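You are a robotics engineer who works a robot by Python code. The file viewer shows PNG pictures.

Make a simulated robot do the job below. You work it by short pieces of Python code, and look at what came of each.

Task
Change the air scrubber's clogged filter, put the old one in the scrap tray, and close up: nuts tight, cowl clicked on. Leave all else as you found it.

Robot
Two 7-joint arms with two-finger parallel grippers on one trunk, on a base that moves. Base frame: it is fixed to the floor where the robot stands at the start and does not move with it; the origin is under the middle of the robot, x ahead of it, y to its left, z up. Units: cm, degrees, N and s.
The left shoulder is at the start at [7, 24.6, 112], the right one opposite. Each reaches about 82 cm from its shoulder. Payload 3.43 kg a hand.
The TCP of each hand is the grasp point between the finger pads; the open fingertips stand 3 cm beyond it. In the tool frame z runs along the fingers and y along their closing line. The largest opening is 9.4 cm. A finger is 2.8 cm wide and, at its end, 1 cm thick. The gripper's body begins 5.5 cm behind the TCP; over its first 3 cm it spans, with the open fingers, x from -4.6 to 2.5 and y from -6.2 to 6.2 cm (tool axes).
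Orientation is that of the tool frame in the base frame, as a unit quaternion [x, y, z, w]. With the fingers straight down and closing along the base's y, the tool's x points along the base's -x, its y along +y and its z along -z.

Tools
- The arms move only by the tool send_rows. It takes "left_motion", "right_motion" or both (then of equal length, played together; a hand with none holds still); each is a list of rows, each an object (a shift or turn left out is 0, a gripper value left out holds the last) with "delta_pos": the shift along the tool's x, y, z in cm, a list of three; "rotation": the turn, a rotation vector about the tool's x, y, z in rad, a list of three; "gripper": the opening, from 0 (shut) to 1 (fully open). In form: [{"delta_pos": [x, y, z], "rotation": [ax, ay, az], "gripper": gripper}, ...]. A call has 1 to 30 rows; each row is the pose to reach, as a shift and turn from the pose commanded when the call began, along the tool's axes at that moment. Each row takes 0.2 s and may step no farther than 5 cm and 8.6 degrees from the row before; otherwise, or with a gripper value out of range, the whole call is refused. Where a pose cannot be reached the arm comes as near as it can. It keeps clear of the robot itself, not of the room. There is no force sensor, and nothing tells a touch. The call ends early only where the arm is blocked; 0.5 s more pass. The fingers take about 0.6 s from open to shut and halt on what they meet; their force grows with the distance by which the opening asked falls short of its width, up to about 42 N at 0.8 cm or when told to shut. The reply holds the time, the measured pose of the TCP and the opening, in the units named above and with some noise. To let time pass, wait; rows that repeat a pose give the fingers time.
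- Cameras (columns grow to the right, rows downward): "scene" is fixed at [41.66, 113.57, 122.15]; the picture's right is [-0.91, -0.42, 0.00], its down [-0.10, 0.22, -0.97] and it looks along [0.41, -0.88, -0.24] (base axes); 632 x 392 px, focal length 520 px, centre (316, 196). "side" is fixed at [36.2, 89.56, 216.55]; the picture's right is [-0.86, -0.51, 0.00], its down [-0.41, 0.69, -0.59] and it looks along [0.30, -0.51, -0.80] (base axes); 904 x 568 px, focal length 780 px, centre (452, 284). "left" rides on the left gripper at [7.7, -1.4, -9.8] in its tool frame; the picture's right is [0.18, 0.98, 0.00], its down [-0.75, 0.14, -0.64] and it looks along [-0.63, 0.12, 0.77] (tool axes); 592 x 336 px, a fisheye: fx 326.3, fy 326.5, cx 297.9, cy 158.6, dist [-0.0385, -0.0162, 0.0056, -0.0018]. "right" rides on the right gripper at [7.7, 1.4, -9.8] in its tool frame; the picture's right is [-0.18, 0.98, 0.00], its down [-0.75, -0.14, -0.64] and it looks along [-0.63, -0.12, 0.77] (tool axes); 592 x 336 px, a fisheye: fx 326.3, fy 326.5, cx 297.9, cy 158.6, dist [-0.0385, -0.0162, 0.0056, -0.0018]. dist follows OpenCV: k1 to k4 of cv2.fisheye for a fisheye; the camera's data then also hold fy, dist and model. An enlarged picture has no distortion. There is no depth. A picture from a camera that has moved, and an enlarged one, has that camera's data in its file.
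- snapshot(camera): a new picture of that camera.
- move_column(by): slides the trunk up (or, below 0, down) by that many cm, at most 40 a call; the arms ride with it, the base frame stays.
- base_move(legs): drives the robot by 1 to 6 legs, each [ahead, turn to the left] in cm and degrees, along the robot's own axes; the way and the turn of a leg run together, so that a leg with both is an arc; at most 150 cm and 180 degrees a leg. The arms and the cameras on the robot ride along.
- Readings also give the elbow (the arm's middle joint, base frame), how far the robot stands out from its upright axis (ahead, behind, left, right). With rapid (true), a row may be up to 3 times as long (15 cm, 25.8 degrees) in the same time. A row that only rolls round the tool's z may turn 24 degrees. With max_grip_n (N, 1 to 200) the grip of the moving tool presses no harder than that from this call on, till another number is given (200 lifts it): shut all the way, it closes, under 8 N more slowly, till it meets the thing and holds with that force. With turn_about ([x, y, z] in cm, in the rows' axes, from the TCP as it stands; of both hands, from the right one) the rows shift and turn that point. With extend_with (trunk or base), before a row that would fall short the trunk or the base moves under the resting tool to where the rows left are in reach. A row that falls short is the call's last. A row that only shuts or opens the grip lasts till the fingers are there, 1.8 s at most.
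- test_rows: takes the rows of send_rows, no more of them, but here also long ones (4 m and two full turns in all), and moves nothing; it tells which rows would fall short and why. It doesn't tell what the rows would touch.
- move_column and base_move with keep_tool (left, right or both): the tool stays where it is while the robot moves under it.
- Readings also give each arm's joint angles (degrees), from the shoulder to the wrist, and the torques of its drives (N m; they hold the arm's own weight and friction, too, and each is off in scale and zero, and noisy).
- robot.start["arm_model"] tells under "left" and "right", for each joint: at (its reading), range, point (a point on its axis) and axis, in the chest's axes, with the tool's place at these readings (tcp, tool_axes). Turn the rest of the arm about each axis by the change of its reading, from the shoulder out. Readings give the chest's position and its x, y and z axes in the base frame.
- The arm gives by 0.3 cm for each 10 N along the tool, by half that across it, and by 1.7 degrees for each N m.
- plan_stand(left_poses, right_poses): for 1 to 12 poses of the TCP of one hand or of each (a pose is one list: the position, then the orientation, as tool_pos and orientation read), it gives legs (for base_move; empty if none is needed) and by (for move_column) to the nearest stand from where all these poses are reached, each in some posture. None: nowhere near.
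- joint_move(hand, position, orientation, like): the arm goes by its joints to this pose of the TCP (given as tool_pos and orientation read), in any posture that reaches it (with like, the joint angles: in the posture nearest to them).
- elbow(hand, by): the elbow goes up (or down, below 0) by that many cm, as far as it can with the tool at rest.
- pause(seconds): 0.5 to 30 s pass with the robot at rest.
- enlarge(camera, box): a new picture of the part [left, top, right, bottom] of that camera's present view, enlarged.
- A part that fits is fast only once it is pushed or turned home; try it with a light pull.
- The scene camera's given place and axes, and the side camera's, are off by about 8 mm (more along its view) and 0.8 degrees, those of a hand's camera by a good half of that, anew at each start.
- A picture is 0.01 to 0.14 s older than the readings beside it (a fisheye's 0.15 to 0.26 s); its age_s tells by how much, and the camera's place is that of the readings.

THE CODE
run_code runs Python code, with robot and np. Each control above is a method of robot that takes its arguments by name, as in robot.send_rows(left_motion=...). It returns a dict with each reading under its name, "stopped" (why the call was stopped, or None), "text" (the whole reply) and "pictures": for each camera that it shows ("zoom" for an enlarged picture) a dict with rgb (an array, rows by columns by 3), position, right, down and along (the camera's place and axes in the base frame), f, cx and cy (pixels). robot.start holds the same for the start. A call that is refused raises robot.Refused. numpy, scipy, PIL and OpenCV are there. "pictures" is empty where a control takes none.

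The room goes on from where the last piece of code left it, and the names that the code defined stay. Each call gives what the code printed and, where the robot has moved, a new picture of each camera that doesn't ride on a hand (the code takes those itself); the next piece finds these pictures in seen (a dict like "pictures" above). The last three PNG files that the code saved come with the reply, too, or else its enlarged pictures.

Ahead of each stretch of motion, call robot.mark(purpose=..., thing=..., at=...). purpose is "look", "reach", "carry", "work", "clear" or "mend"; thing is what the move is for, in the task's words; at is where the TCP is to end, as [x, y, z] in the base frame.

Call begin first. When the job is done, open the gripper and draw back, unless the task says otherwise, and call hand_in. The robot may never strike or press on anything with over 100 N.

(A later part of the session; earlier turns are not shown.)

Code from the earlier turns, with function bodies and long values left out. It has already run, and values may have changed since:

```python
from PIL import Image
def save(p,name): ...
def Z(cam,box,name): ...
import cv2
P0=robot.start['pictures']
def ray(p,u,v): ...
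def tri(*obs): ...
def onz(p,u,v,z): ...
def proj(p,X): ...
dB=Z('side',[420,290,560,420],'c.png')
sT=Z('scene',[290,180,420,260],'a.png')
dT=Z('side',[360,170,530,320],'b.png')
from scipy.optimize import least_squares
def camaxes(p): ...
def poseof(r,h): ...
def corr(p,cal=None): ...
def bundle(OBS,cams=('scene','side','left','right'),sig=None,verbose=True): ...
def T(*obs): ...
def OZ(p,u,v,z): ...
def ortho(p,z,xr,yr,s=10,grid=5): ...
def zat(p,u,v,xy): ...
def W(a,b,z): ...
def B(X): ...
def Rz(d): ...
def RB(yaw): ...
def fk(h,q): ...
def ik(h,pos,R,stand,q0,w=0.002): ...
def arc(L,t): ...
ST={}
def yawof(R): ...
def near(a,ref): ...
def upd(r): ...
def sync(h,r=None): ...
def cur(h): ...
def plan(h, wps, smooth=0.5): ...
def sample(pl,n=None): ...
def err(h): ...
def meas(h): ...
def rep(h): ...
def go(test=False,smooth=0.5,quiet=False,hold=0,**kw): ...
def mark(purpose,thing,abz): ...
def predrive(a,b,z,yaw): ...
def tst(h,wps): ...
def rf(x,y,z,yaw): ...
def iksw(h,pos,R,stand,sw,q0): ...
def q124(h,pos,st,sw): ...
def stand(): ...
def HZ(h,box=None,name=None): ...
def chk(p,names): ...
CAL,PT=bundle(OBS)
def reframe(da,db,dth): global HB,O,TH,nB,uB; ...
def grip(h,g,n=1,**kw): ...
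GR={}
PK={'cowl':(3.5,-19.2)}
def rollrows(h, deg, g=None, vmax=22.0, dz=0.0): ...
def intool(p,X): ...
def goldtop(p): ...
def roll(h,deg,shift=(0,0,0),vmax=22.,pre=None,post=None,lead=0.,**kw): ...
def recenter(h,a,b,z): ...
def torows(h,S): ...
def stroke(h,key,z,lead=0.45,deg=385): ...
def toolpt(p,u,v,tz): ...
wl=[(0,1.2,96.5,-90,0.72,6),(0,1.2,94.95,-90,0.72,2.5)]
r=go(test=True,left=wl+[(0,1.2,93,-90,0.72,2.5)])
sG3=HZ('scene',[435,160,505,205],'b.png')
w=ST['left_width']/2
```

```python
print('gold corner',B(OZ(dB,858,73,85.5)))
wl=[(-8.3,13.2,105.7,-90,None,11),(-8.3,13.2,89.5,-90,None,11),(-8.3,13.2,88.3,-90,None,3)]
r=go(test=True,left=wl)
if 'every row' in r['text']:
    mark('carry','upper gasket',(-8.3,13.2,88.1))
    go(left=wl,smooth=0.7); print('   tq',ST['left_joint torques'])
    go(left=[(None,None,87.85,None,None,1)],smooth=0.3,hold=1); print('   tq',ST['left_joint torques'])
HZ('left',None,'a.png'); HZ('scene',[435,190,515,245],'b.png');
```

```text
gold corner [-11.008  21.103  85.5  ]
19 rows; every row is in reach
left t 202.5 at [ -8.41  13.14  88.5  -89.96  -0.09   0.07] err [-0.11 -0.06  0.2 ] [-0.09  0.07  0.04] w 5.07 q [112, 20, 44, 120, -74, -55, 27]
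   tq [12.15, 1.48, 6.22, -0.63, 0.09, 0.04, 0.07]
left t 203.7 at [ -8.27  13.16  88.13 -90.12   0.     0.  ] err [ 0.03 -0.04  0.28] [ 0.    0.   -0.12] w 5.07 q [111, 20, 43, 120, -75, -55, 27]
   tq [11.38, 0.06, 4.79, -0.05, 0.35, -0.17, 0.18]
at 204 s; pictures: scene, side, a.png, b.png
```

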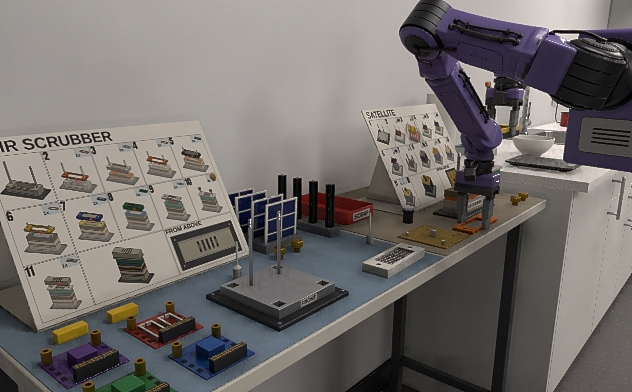

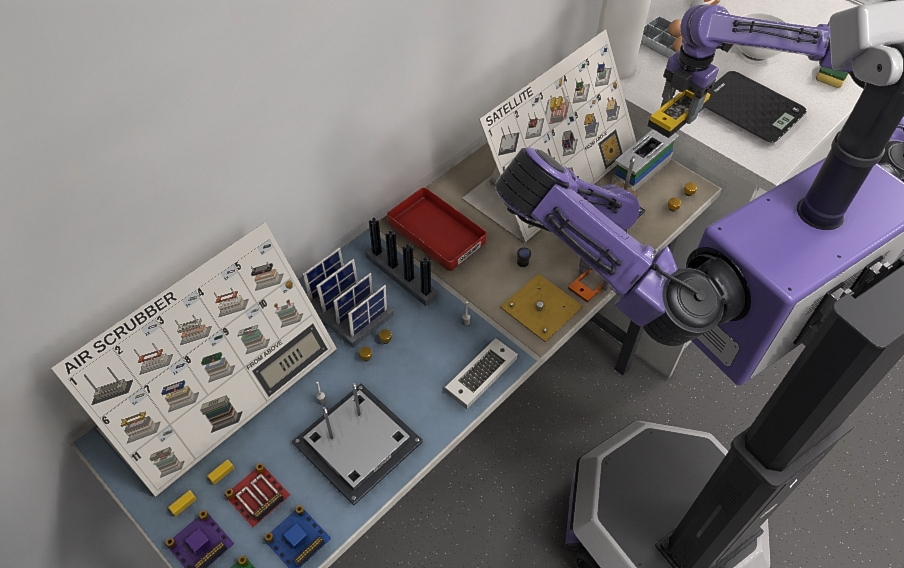

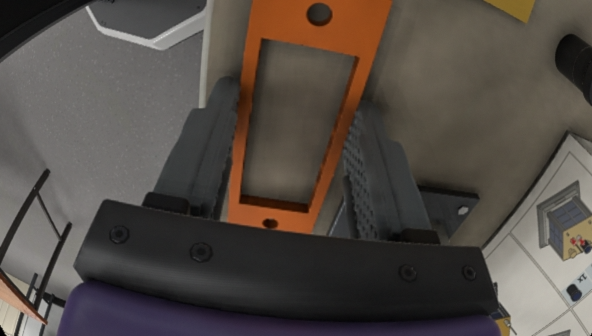

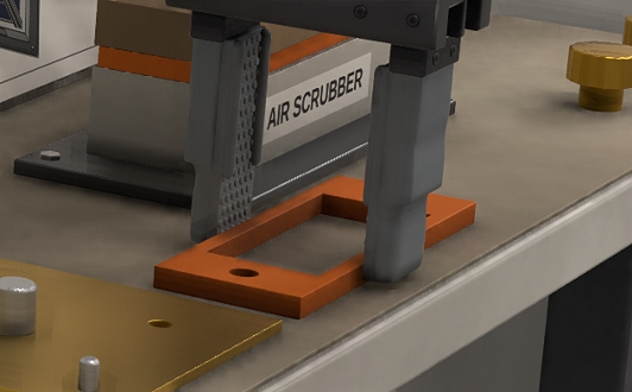

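```python
PK['gasket']=dict(meas=meas('left'),cmd=cur('left'))
mark('clear','upper gasket',(-8.3,13.2,92))
go(left=[(None,None,87.95,None,0.72,1)],smooth=0.2,hold=1,quiet=True); PK['gasket']['hand']=HZ('left',None); PK['gasket']['handz']=HZ('left',[200,0,420,240])
wl=[(-8.3,13.2,92,-90,0.72,8),(-8,13,106,-90,0.78,14),(0,1.2,106,-90,0.78,13),(0,1.2,96,-90,0.78,10),(0,1.2,93.1,-90,0.78,4)]
r=go(test=True,left=wl)
if 'every row' in r['text']:
    mark('reach','clogged filter',(0,1.2,93.3))
    go(left=wl,smooth=0.6,hold=1); print('   tq',ST['left_joint torques'])
    grip('left',0,n=2,max_grip_n=35)
GR['filter']=dict(meas=meas('left'),cmd=cur('left'),hand=HZ('left',None,'a.png'),handz=HZ('left',[200,0,420,240],'c.png'),scene=HZ('scene',[435,160,505,205],'b.png'))
```

```text
25 rows; every row is in reach
left t 210.4 at [ -0.1    1.17  93.27 -90.12   0.     0.  ] err [-0.1  -0.03  0.17] [ 0.    0.   -0.12] w 7.3 q [108, 4, 54, 88, -49, -67, 12]
   tq [15.74, 1.86, 7.03, -2.29, -0.05, 0.09, 0.14]
left t 211.4 at [ -0.04   1.21  93.24 -90.12   0.     0.  ] err [-0.04  0.01  0.14] [ 0.    0.   -0.12] w 5.5 q [108, 4, 54, 88, -49, -68, 11]
   tq [14.84, 1.89, 7.11, -2.69, 0.14, -0.07, 0.03]
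at 211 s; pictures: scene, side, a.png, c.png, b.png
```

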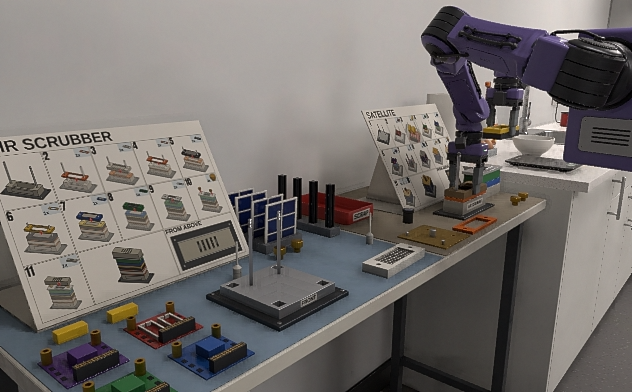

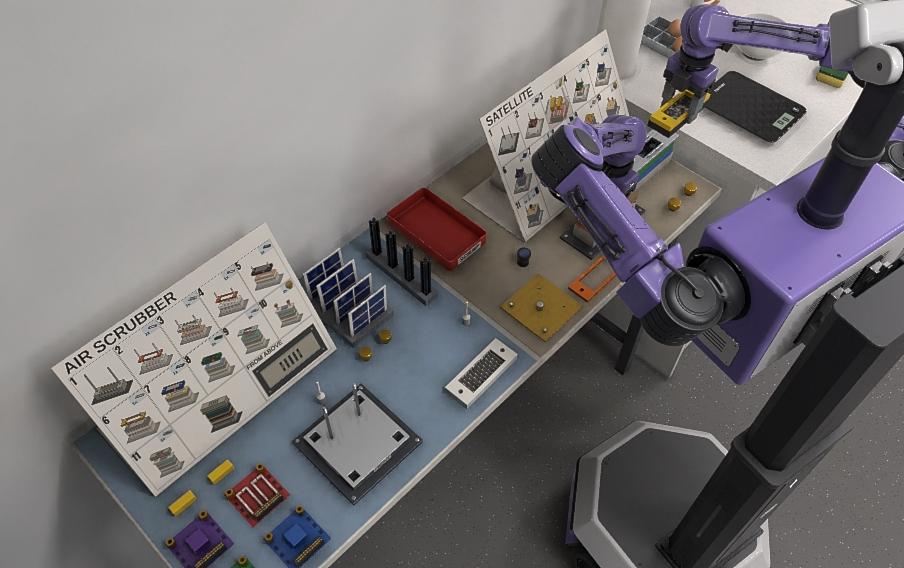

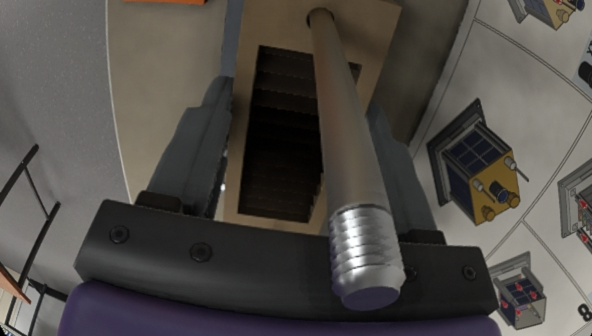

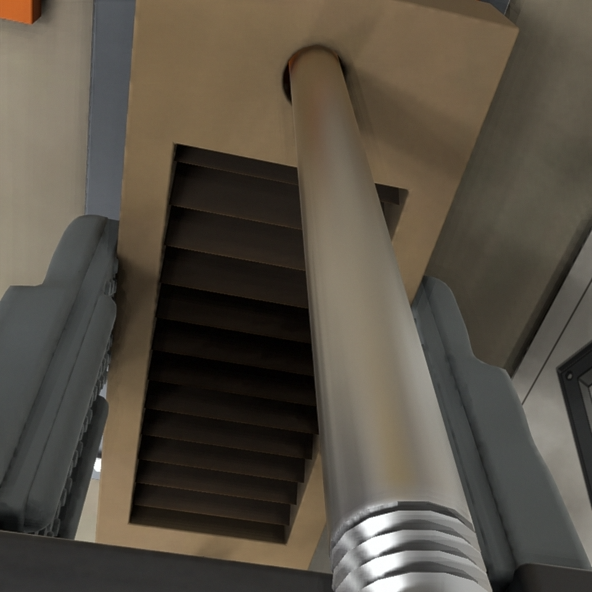

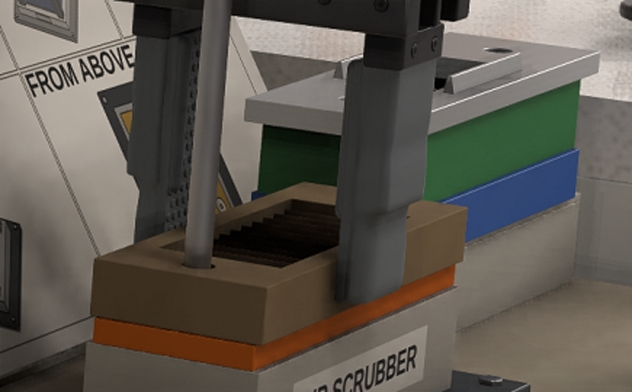

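```python
mark('work','clogged filter',(0,1.2,106))
go(left=[(None,None,94.5,None,None,2),(None,None,105.8,None,None,5)],smooth=0.7,hold=2); print('   tq',ST['left_joint torques'])
GR['fref']=dict(meas=meas('left'),cmd=cur('left'),hand=HZ('left',None),handz=HZ('left',[200,0,420,240],'c.png'),scene=HZ('scene',[435,125,505,170],'b.png'))
c=[B(T((sT,275,158),(dT,474,347))[0]),B(T((sT,403,116),(dT,608,238))[0]),B(OZ(dT,234,168,88.8)),B(OZ(dT,372,67,88.8))]; print(np.array(c),np.mean(c,0))
ortho(dT,88.8,(78,112),(-22,8),20,grid=2).save('a.png')
```

```text
left t 215.7 at [ -0.1    1.33 106.09 -90.19   0.     0.  ] err [-0.1   0.13  0.29] [ 0.    0.   -0.19] w 5.5 q [121, 9, 60, 91, -34, -81, 13]
   tq [15.07, 2.99, 7.46, -3.96, 0.05, 0.03, 0.09]
[[15.075 33.759 88.74 ]
 [15.08  22.614 88.8  ]
 [34.196 34.025 88.8  ]
 [34.296 22.667 88.8  ]] [24.662 28.266 88.785]
at 216 s; pictures: scene, side, c.png, b.png, a.png
```

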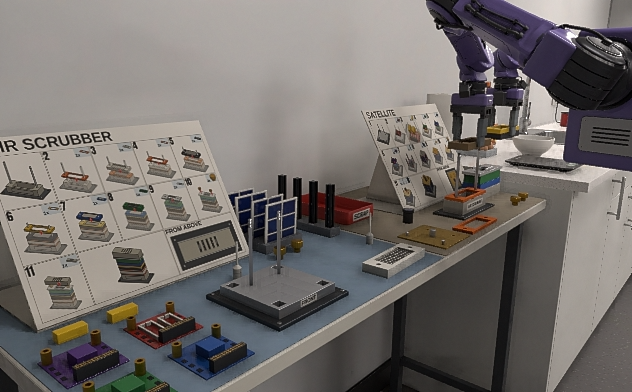

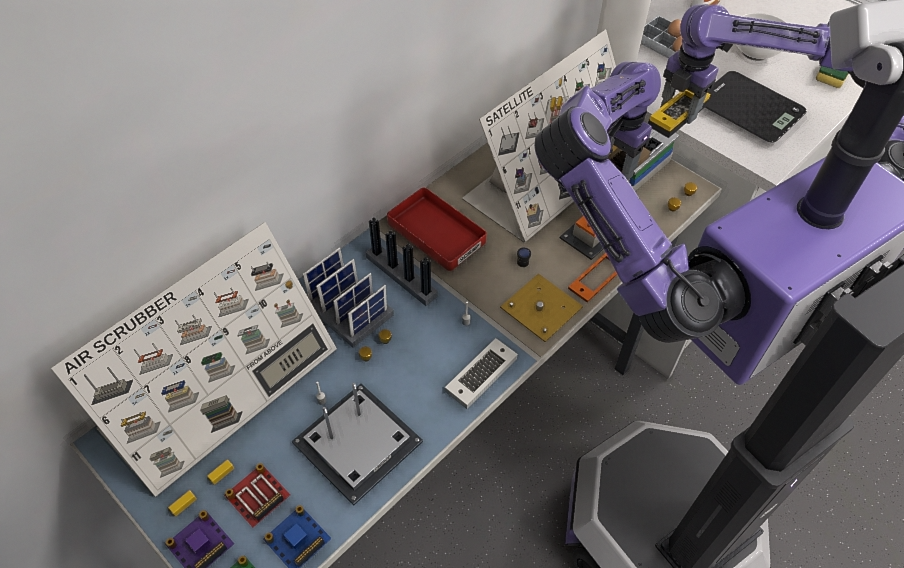

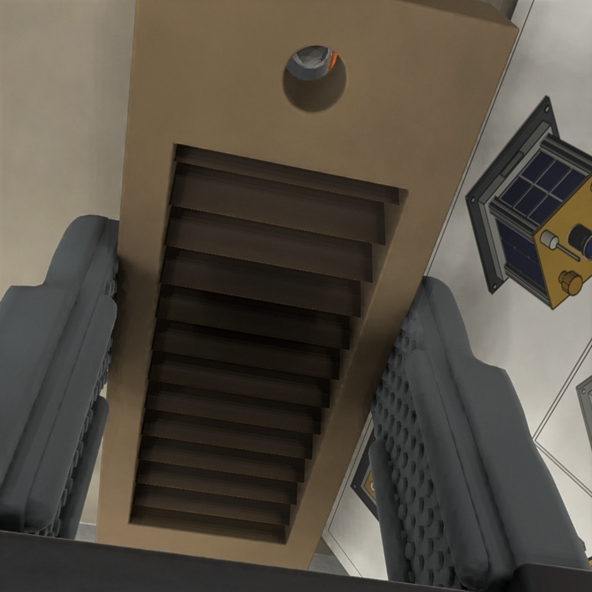

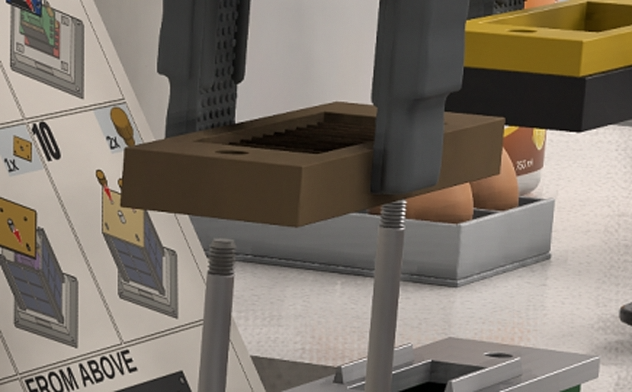

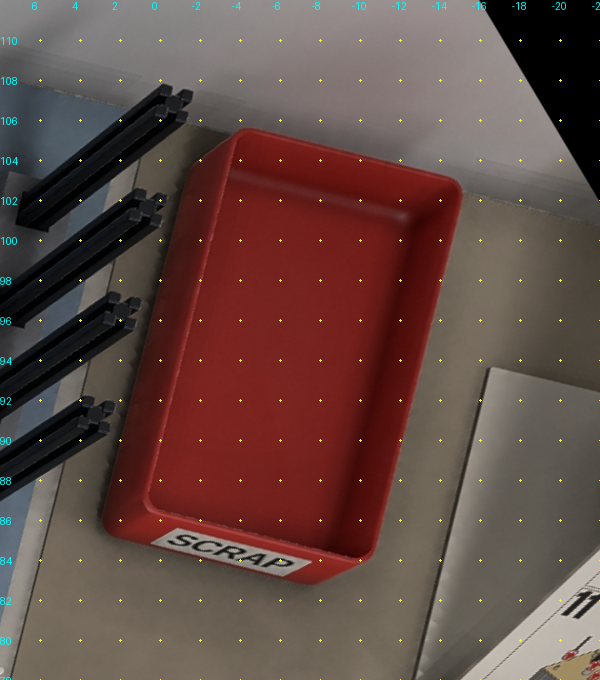

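```python
wl=[(1,14,106,-75,None,14),(4,27.5,103,-30,None,14),(18,28.25,97,0,None,12),(23,28.25,94,0,None,8)]
r=go(test=True,left=wl+[(23,28.25,88.3,0,None,6)])
if 'every row' in r['text']:
    mark('carry','clogged filter',(23,28.25,88.6))
    go(left=wl,smooth=0.8,hold=1); print(B(ST['left_elbow']),ST['chest position']); rep('right')
Lt=HZ('left',None,'a.png'); HZ('side',[370,150,520,290],'b.png'); HZ('scene',[280,130,400,240],'c.png');
```

```text
28 rows; every row is in reach
left t 221.3 at [22.92 28.21 94.14 -0.15 -0.24  0.09] err [-0.08 -0.04  0.14] [-0.24  0.09 -0.15] w 5.5 q [105, 24, 36, 56, -27, -74, 46]
[ -5.642  39.886 126.87 ] [22.73, -5.06, 122.1]
right t 221.3 at [  0.11 -22.06 106.86  89.81   0.23   0.11] err [ 0.11 -0.06 -0.14] [ 0.23  0.11 -0.19] w 5.51 q [98, 54, 86, 99, -48, -112, -20]
at 221 s; pictures: scene, side, a.png, b.png, c.png
```

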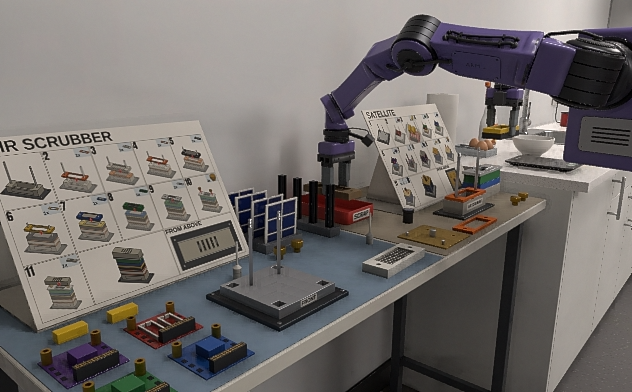

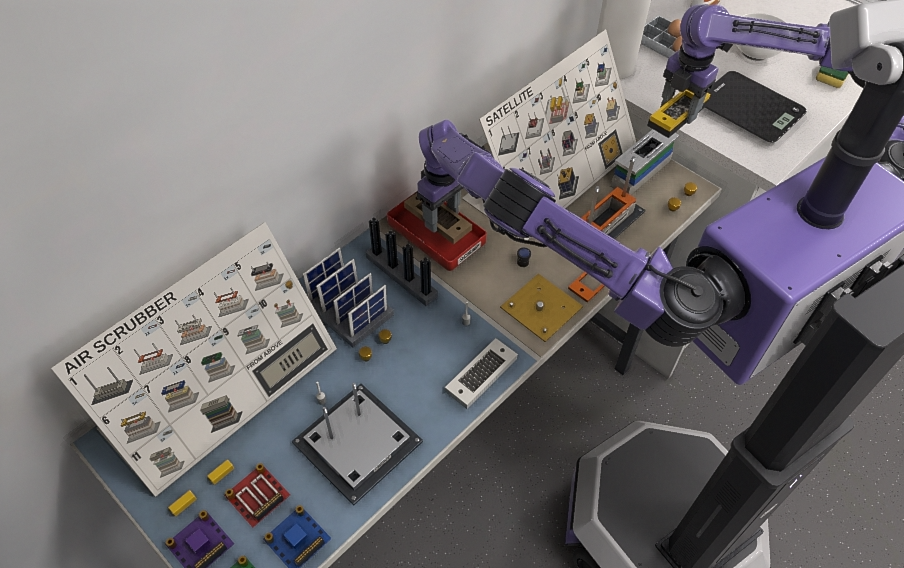

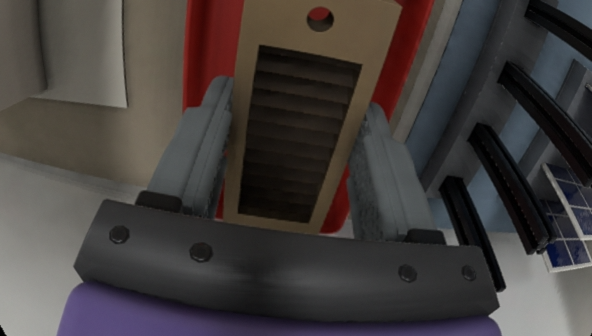

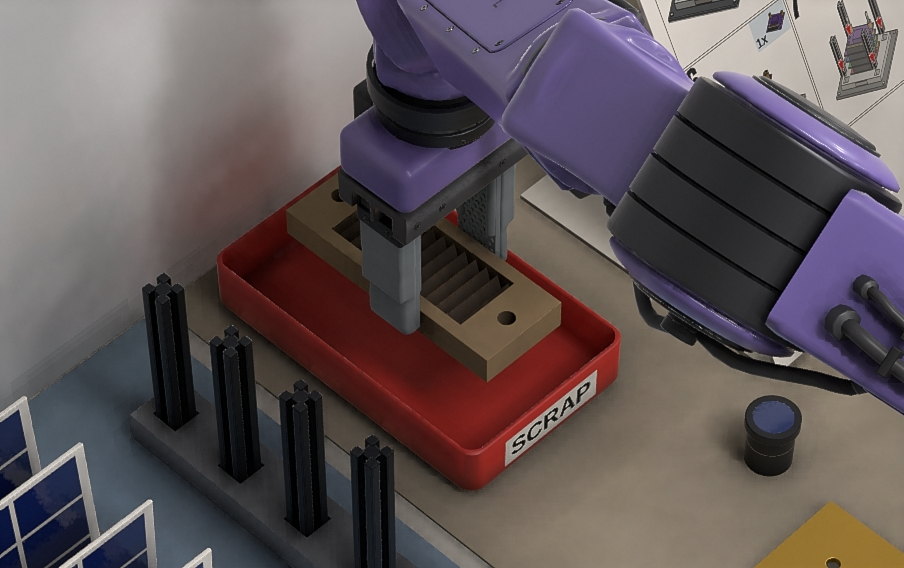

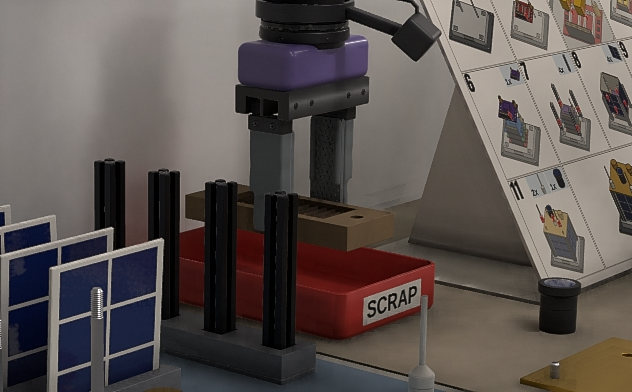

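```python
a,b=B(OZ(Lt,183,90,88.8)),B(OZ(Lt,421,40,88.8)); print(a,b); bc=(a[1]+b[1])/2; print(bc)
assert abs(bc-28.25)<0.5
go(left=[(23,(bc+28.25)/2,89.5,0,None,5),(23,(bc+28.25)/2,88.7,0,None,2)],smooth=0.5); print('   tq',ST['left_joint torques'])
go(left=[(None,None,88.3,0,None,1)],smooth=0.3,hold=1); print('   tq',ST['left_joint torques'])
HZ('left',None,'a.png'); HZ('side',[370,170,500,280],'b.png');
```

```text
[23.836 22.071 88.8  ] [18.414 33.845 88.8  ]
27.95786892874877
left t 223.6 at [22.96 28.05 88.92 -0.04 -0.23 -0.03] err [-0.04 -0.06  0.22] [-0.23 -0.03 -0.04] w 5.5 q [97, 22, 38, 50, -29, -70, 44]
   tq [18.42, -0.45, 4.59, -4.62, 0.2, -0.07, 0.03]
left t 224.6 at [22.93 28.05 88.9  -0.26  0.    0.  ] err [-0.07 -0.05  0.6 ] [ 0.    0.   -0.26] w 5.5 q [97, 22, 38, 50, -29, -70, 44]
   tq [14.08, -0.33, 3.4, -3.15, 0.38, -0.17, 0.12]
at 225 s; pictures: scene, side, a.png, b.png
```

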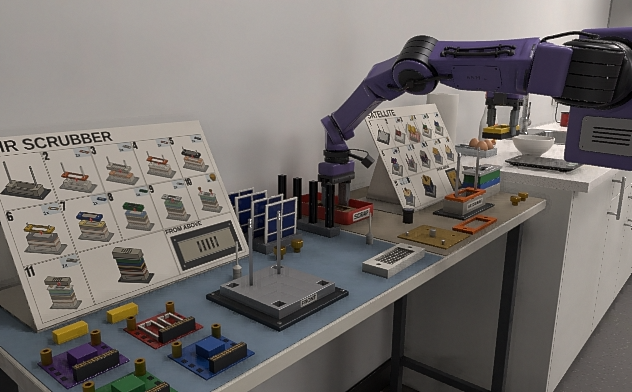

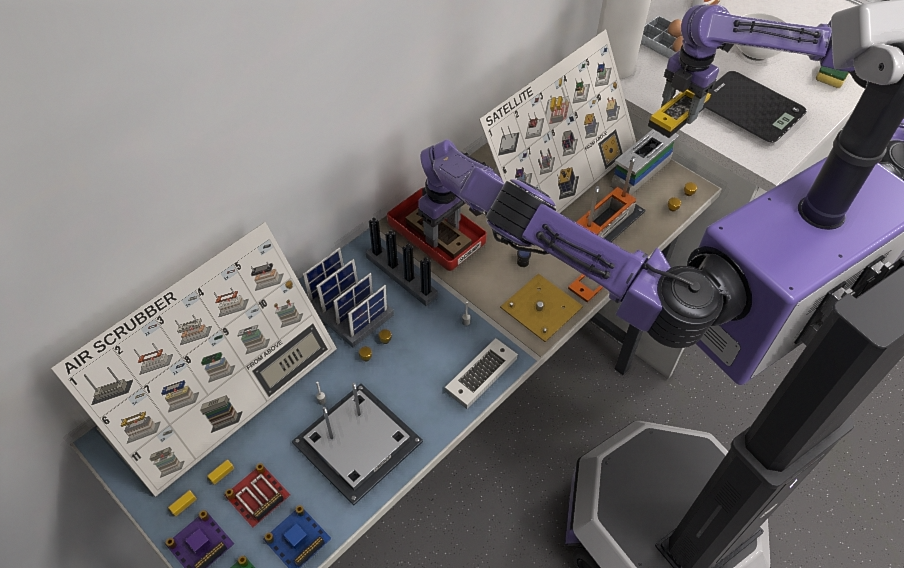

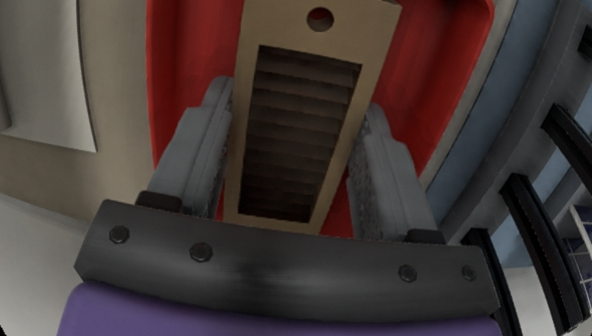

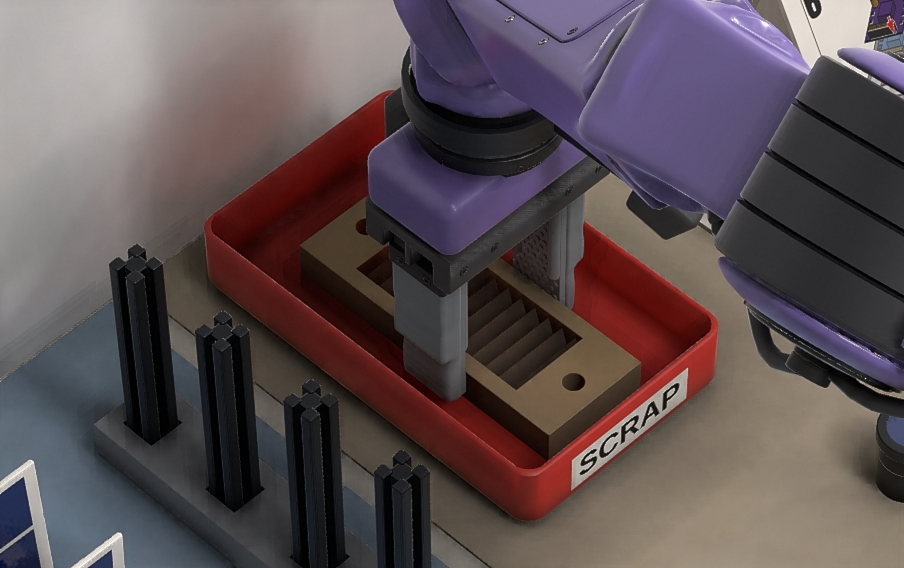

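```python
mark('clear','clogged filter',(23,28.1,97))
go(left=[(None,None,88.65,None,None,1.5),(None,None,88.7,None,0.69,1)],smooth=0.2,hold=1)
h1,h2=B(PT['fh1']),B(PT['fh2']); fc=(h1+h2)/2; fd=(h1-h2)[:2]/np.linalg.norm((h1-h2)[:2]); fyaw=np.degrees(np.arctan2(-fd[0],fd[1])); print(fc,fyaw,np.linalg.norm(h1-h2))
fg=fc[:2]+1.3*fd
wl=[(23,28.1,94,0,0.69,7),(14,30,101,-10,0.8,13),(-3,42,100,-65,0.8,14),(*fg,93.5,-90+fyaw,0.8,11)]
r=go(test=True,left=wl+[(*fg,88.3,None,None,6)])
if 'every row' in r['text']:
    mark('reach','new filter',(*fg,88.5))
    go(left=wl,smooth=0.7,hold=3); print(B(ST['left_elbow']))
Lf=HZ('left',None,'a.png'); Lfz=HZ('left',[200,0,420,240],'c.png'); HZ('side',[370,170,500,280],'b.png');
```

```text
left t 226.1 at [22.93 28.06 88.89 -0.26  0.    0.  ] err [-0.07 -0.04  0.19] [ 0.    0.   -0.26] w 6.44 q [97, 22, 37, 51, -29, -70, 44]
[-7.047 47.663 86.951] 2.340205793604516 12.401677878943348
28 rows; every row is in reach
left t 231.6 at [ -7.04  48.88  93.44 -87.67  -0.25   0.05] err [ 0.06 -0.09 -0.06] [-0.25  0.05 -0.01] w 7.43 q [140, 131, 37, 131, -74, -128, -19]
[-38.324  59.537 106.9  ]
at 232 s; pictures: scene, side, a.png, c.png, b.png
```

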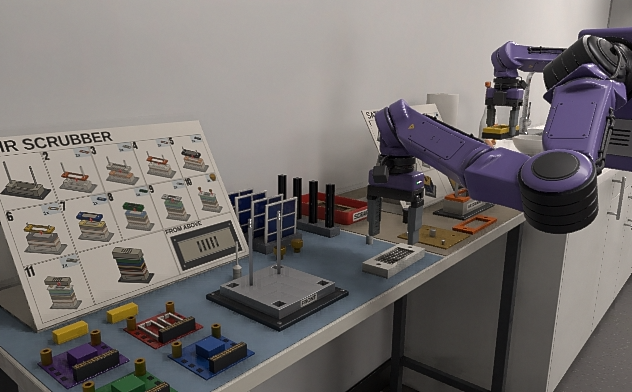

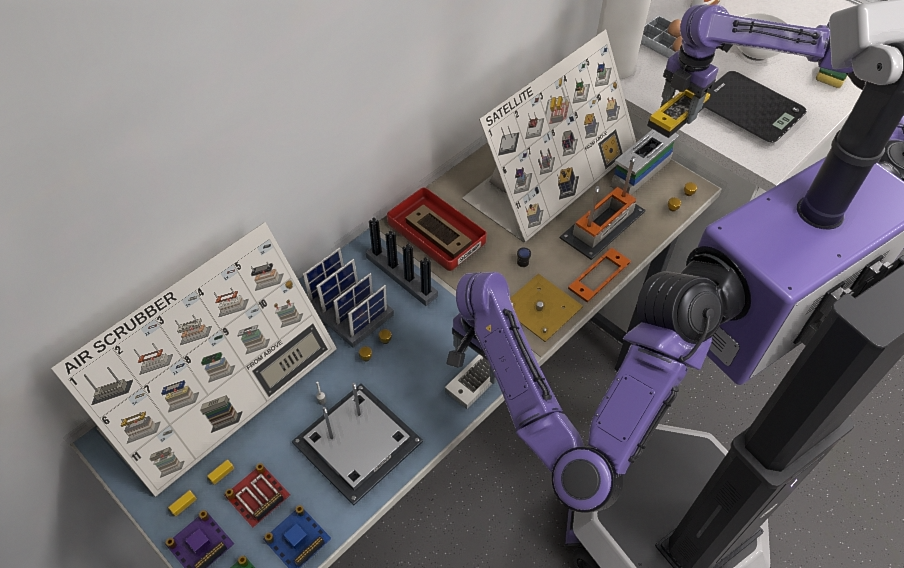

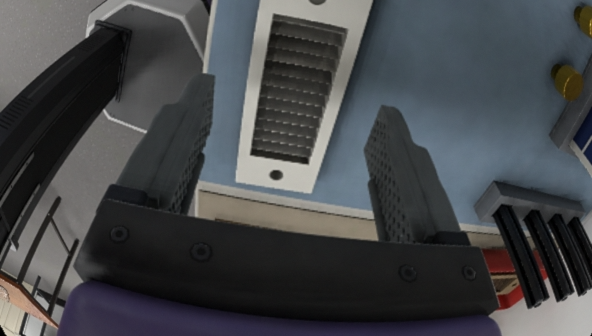

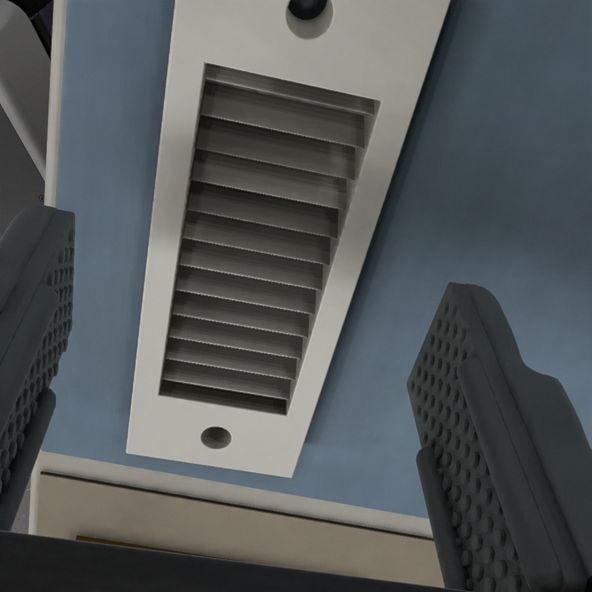

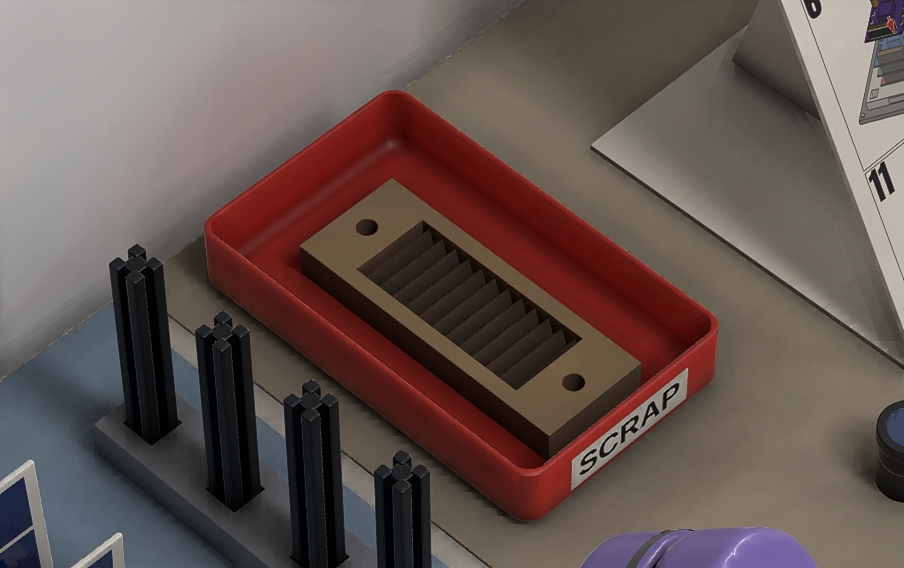

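```python
def fitrect(p,uvs,model,z0):
    # pose (x,y,z,yaw) in tool axes of a level part from its corner pixels
    q=corr(p)
    def f(v):
        P=(Rz(v[3])@np.c_[model,np.zeros(len(model))].T).T+v[:3]
        return (proj(q,(p['Rt']@P.T).T+p['tcp'])-np.array(uvs)).ravel()
    s=least_squares(f,[-1.3,0,z0,0]); return s.x.round(3),np.abs(s.fun).max().round(1)
po=GR['fref']['handz']; uvo=[(174,144),(408,190),(286,545),(129,523)]; uvn=[(205,63),(381,101),(287,416),(158,395)]
print([toolpt(po,*uv,1.5) for uv in uvo],toolpt(po,314,78,1.5)); print([toolpt(Lfz,*uv,6.5) for uv in uvn],toolpt(Lfz,216,438,6.5),toolpt(Lfz,310,14,6.5))
WIN=np.array([(4.8,-2.0),(4.8,2.0),(-4.8,2.0),(-4.8,-2.0)])
print(fitrect(po,uvo,WIN,1.5),fitrect(Lfz,uvn,WIN,6.5))
```

```text
[array([ 3.48, -2.16,  1.5 ]), array([3.52, 1.79, 1.5 ]), array([-6.01,  1.87,  1.5 ]), array([-6.  , -2.09,  1.5 ])] [ 4.92 -0.19  1.5 ]
[array([ 3.55, -2.12,  6.5 ]), array([3.56, 1.92, 6.5 ]), array([-6.13,  1.94,  6.5 ]), array([-6.12, -2.12,  6.5 ])] [-7.53 -0.1   6.5 ] [ 4.95 -0.09  6.5 ]
(array([-1.343, -0.133,  1.622, -0.417]), np.float64(0.6)) (array([-1.202, -0.108,  6.349, -0.054]), np.float64(0.4))
at 232 s; pictures: none, as the robot has not moved
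```

```python
fg2=fg+0.14*fd
go(left=[(*fg2,89.5,None,0.72,6),(*fg2,88.6,None,0.72,2.5)],smooth=0.5); print('   tq',ST['left_joint torques'])
grip('left',0,n=2,max_grip_n=35)
Ln=HZ('left',[200,0,420,240],'c.png'); HZ('scene',[350,215,440,285],'b.png'); HZ('right',None,'a.png');
```

```text
left t 233.6 at [ -7.02  49.16  88.71 -87.76  -0.16  -0.02] err [0.08 0.06 0.11] [-0.16 -0.02 -0.1 ] w 6.84 q [138, 131, 31, 127, -86, -115, -27]
   tq [2.56, -7.49, 6.37, 4.12, 0.0, 0.09, 0.11]
left t 234.6 at [ -6.98  49.15  88.68 -87.76  -0.07  -0.09] err [0.13 0.05 0.08] [-0.07 -0.09 -0.1 ] w 5.48 q [138, 131, 31, 127, -86, -114, -27]
   tq [2.27, -6.86, 6.79, 4.36, 0.12, 0.07, 0.01]
at 235 s; pictures: scene, side, c.png, b.png, a.png
```

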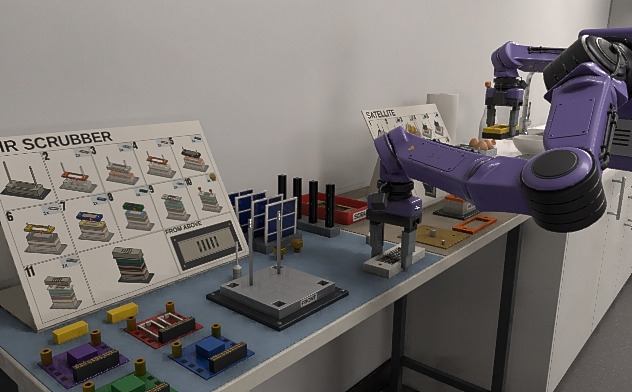

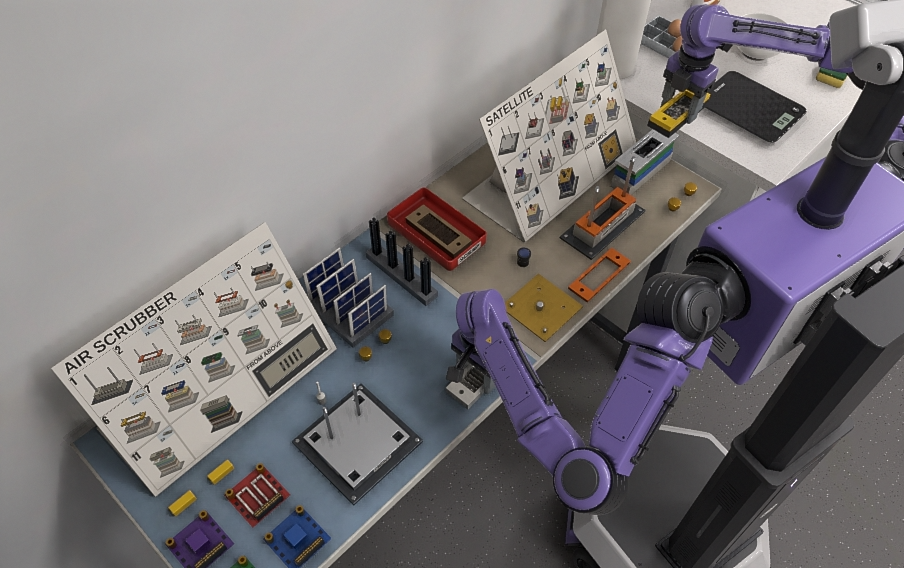

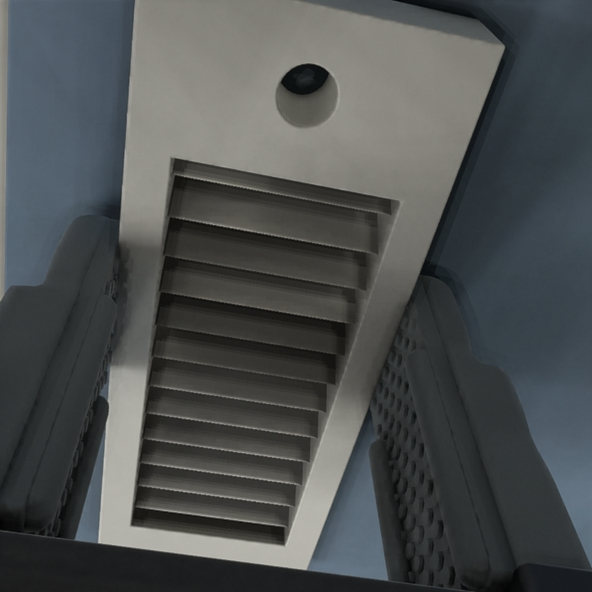

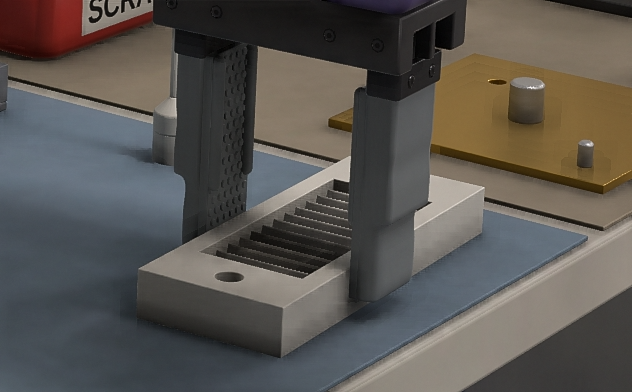

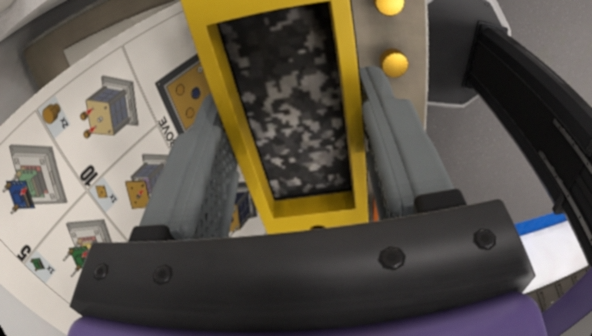

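```python
vo,_=fitrect(po,uvo,WIN,1.5); vn,e=fitrect(Ln,[(171,158),(400,201),(284,546),(131,526)],WIN,1.5); print(vo,vn,e)
db=vo[0]-vn[0]; dz=vn[2]-vo[2]; print(db,dz)
tgt=(0,1.2+db,105.8+dz,-90)
wl=[(None,None,93,None,None,7),(-6,36,105,-90,None,14),(-1,12,106.6,-90,None,14),(0,1.2+db,106.6,-90,None,9),(*tgt,None,3)]
r=go(test=True,left=wl+[(None,None,93.1,None,None,8)])
if 'every row' in r['text']:
    mark('carry','new filter',(0,1.2+db,93.3+dz))
    go(left=wl,smooth=0.8,hold=3); print(B(ST['left_elbow']))
Ln2=HZ('left',[200,0,420,240],'c.png'); sN2=HZ('scene',[435,125,505,170],'b.png'); save(GR['fref']['scene'],'a.png')
```

```text
[-1.343 -0.133  1.622 -0.417] [-1.452 -0.29   1.598 -0.826] 0.8
0.10899999999999999 -0.02400000000000002
37 rows; every row is in reach
left t 241.9 at [ -0.06   1.24 105.92 -90.28  -0.11   0.23] err [-0.06 -0.07  0.14] [-0.11  0.23 -0.28] w 5.48 q [118, 10, 63, 91, -37, -84, 14]
[ -7.764  32.61  134.71 ]
at 242 s; pictures: scene, side, c.png, b.png, a.png
```

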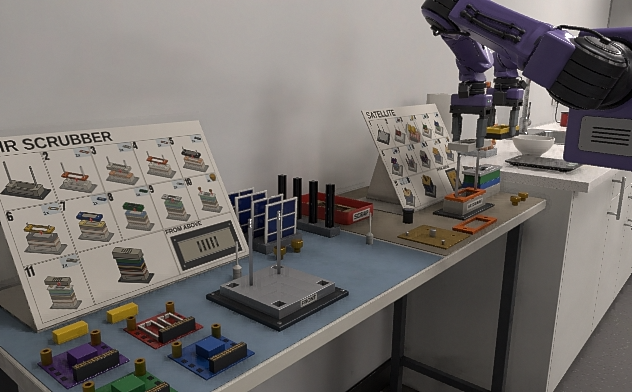

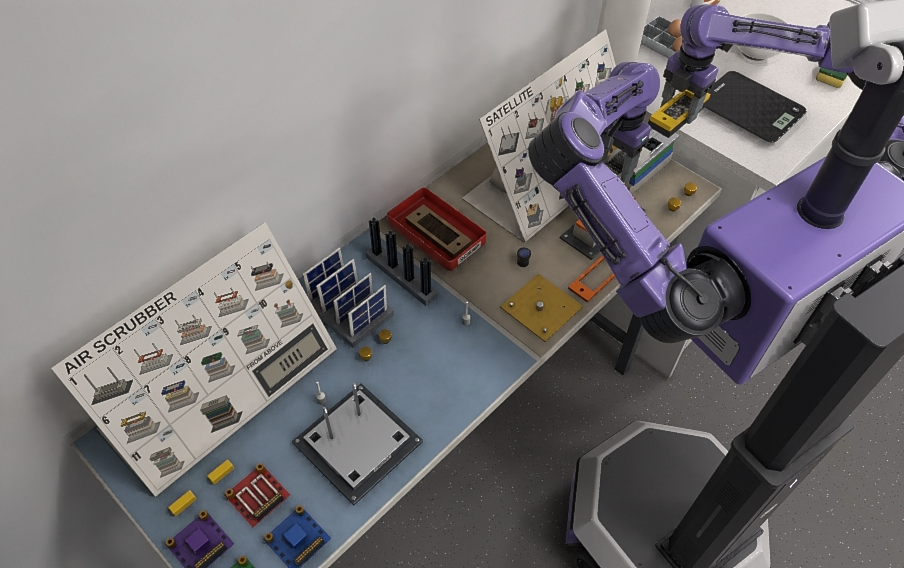

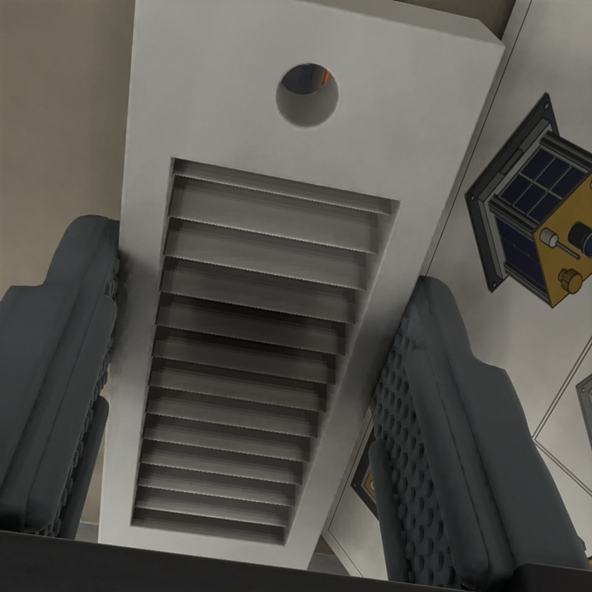

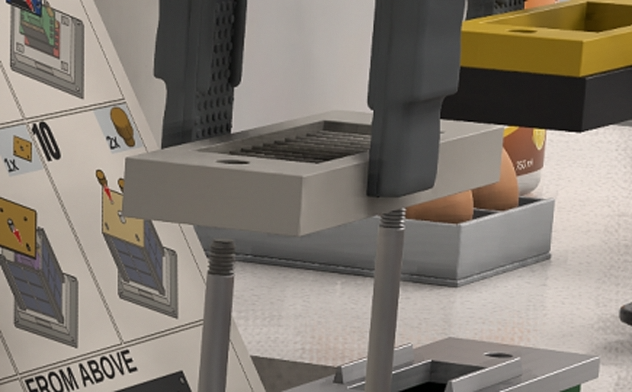

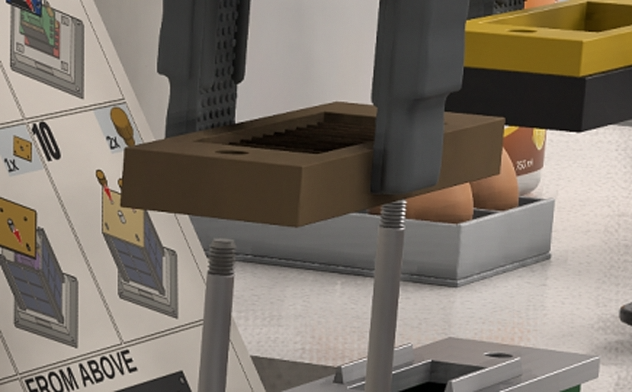

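```python
MOUNT={}
for h in ('left','right'):
    p=P0[h]; tcp,Rt=poseof(robot.start,h); q=corr(p)
    MOUNT[h]=dict(position=Rt.T@(q['position']-tcp),right=Rt.T@q['right'],down=Rt.T@q['down'],along=Rt.T@q['along']); print(h,MOUNT[h])
def tcam(p): q=dict(p); q.update(MOUNT[p['cam']]); return q
def tp(p,u,v,tz): return onz(tcam(p),u,v,tz).round(2)
def fitrect(p,uvs,model,z0):
    q=tcam(p)
    def f(v):
        P=(Rz(v[3])@np.c_[model,np.zeros(len(model))].T).T+v[:3]
        return (proj(q,P)-np.array(uvs)).ravel()
    s=least_squares(f,[-1.3,0,z0,0]); return s.x.round(3),np.abs(s.fun).max().round(1)
WH=np.r_[WIN,[(6.2,0)]]
vo=fitrect(po,uvo+[(314,78)],WH,1.5); vn=fitrect(Ln2,[(171,158),(400,201),(284,546),(131,526),(307,95)],WH,1.5); print(vo,vn)
Hh=HZ('left',[290,0,350,50],'a.png')
Image.fromarray(np.asarray(po['rgb']).astype('uint8')[30:130,260:360]).resize((600,600),Image.BICUBIC).save('b.png')
```

```text
left {'position': array([ 7.924, -1.306, -9.939]), 'right': array([0.199, 0.98 , 0.007]), 'down': array([-0.753,  0.157, -0.639]), 'along': array([-0.627,  0.122,  0.769])}
right {'position': array([ 7.146,  1.404, -9.369]), 'right': array([-0.177,  0.984, -0.   ]), 'down': array([-0.748, -0.135, -0.65 ]), 'along': array([-0.639, -0.115,  0.76 ])}
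(array([-1.175,  0.039,  1.563, -0.245]), np.float64(1.2)) (array([-1.482,  0.044,  1.752, -0.576]), np.float64(0.8))
at 242 s; pictures: a.png, b.png
```

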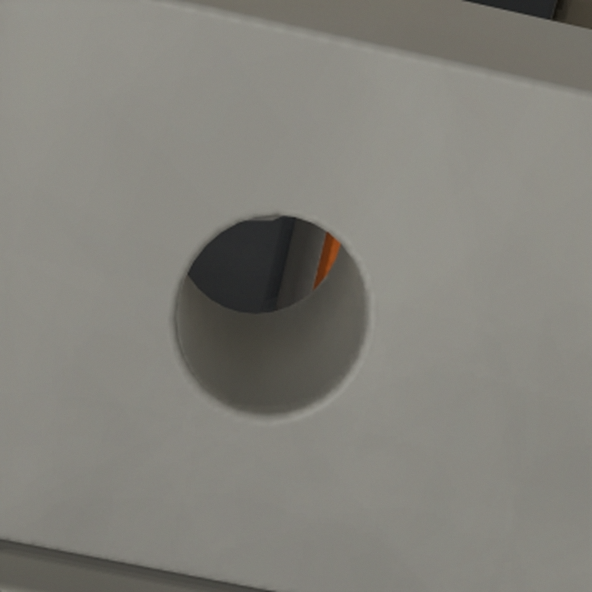

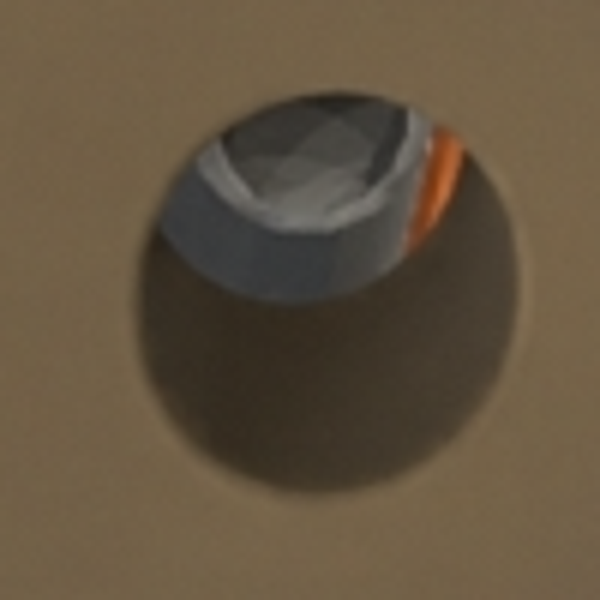

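```python
print('ref rod edge',tp(po,260+305/6,30+232/6,106.05-101.88),'now',tp(Hh,262,221,105.93-101.88))
print('ref hole',tp(po,314,78,1.56),'now',tp(Ln2,307,95,1.75))
sN3=HZ('scene',[435,125,505,170],'b.png')
def shift(pa,pb,box,rad=14):
    A=cv2.cvtColor(np.asarray(pa['rgb']).astype('uint8'),cv2.COLOR_RGB2GRAY); Bm=cv2.cvtColor(np.asarray(pb['rgb']).astype('uint8'),cv2.COLOR_RGB2GRAY)
    l,t,r_,b=box; tpl=A[t:b,l:r_]; l2,t2=max(0,l-rad),max(0,t-rad); m=cv2.matchTemplate(Bm[t2:b+rad,l2:r_+rad],tpl,cv2.TM_CCOEFF_NORMED)
    y,x=np.unravel_index(m.argmax(),m.shape); sp=lambda a,b,c:0.5*(a-c)/(a-2*b+c)
    dx=sp(m[y,x-1],m[y,x],m[y,x+1]) if 0<x<m.shape[1]-1 else 0; dy=sp(m[y-1,x],m[y,x],m[y+1,x]) if 0<y<m.shape[0]-1 else 0
    return np.round([x+dx+l2-l,y+dy+t2-t,m.max()],2)
sr=GR['fref']['scene']
print('finger',shift(sr,sN3,(425,70,468,112)),'far finger',shift(sr,sN3,(150,50,200,110)),'rod',shift(sr,sN3,(195,235,245,300)))
print('poster in hand cam',shift(po,Ln2,(480,110,575,290)))
print(proj(corr(sN3),[W(0,0,104),W(0.1,0,104),W(0,0.1,104),W(0,0,104.1)])-proj(corr(sN3),W(0,0,104)))
print(GR['fref']['meas'],meas('left'),B(Hh['position'])-B(po['position']))
```

```text
ref rod edge [4.54 0.21 4.17] now [4.6  0.07 4.05]
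ref hole [5.04 0.01 1.56] now [ 4.73 -0.01  1.75]
finger [-3.88  3.31  0.99] far finger [-3.46  3.87  0.99] rod [-0.01 -0.11  0.99]
poster in hand cam [-0.55 -2.29  0.98]
[[ 0.     0.   ]
 [-3.114 -0.319]
 [-1.384  0.317]
 [ 0.271 -3.266]]
[ -0.103   1.334 106.09  -90.19    0.      0.   ] [ -0.06    1.242 105.92  -90.28   -0.11    0.232] [ 0.112  0.049 -0.26 ]
at 242 s; pictures: b.png
```

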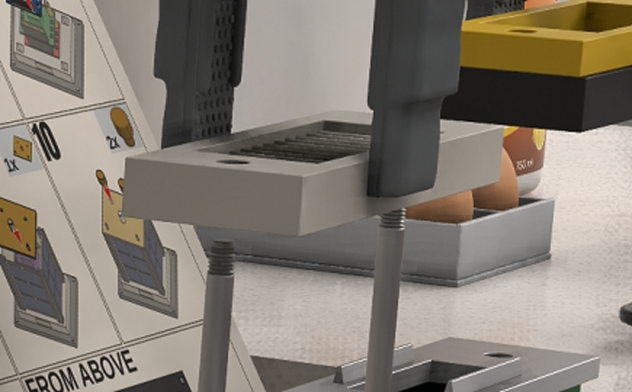

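```python
c=cur('left')
go(left=[(c[0]-0.02,c[1]+0.21,c[2]-0.1,None,None,1),(None,None,c[2]-1.15,None,None,1)],smooth=0.3,hold=1); print('   tq',ST['left_joint torques'])
Hh2=HZ('left',[200,0,420,240],'c.png'); HZ('scene',[435,125,505,170],'b.png');
```

```text
left t 243.8 at [ -0.13   1.42 104.78 -90.28  -0.11   0.23] err [-0.11 -0.1   0.15] [-0.11  0.23 -0.28] w 5.48 q [118, 10, 62, 92, -38, -82, 14]
   tq [14.7, 2.91, 7.61, -3.21, 0.01, 0.09, 0.11]
at 244 s; pictures: scene, side, c.png, b.png
```

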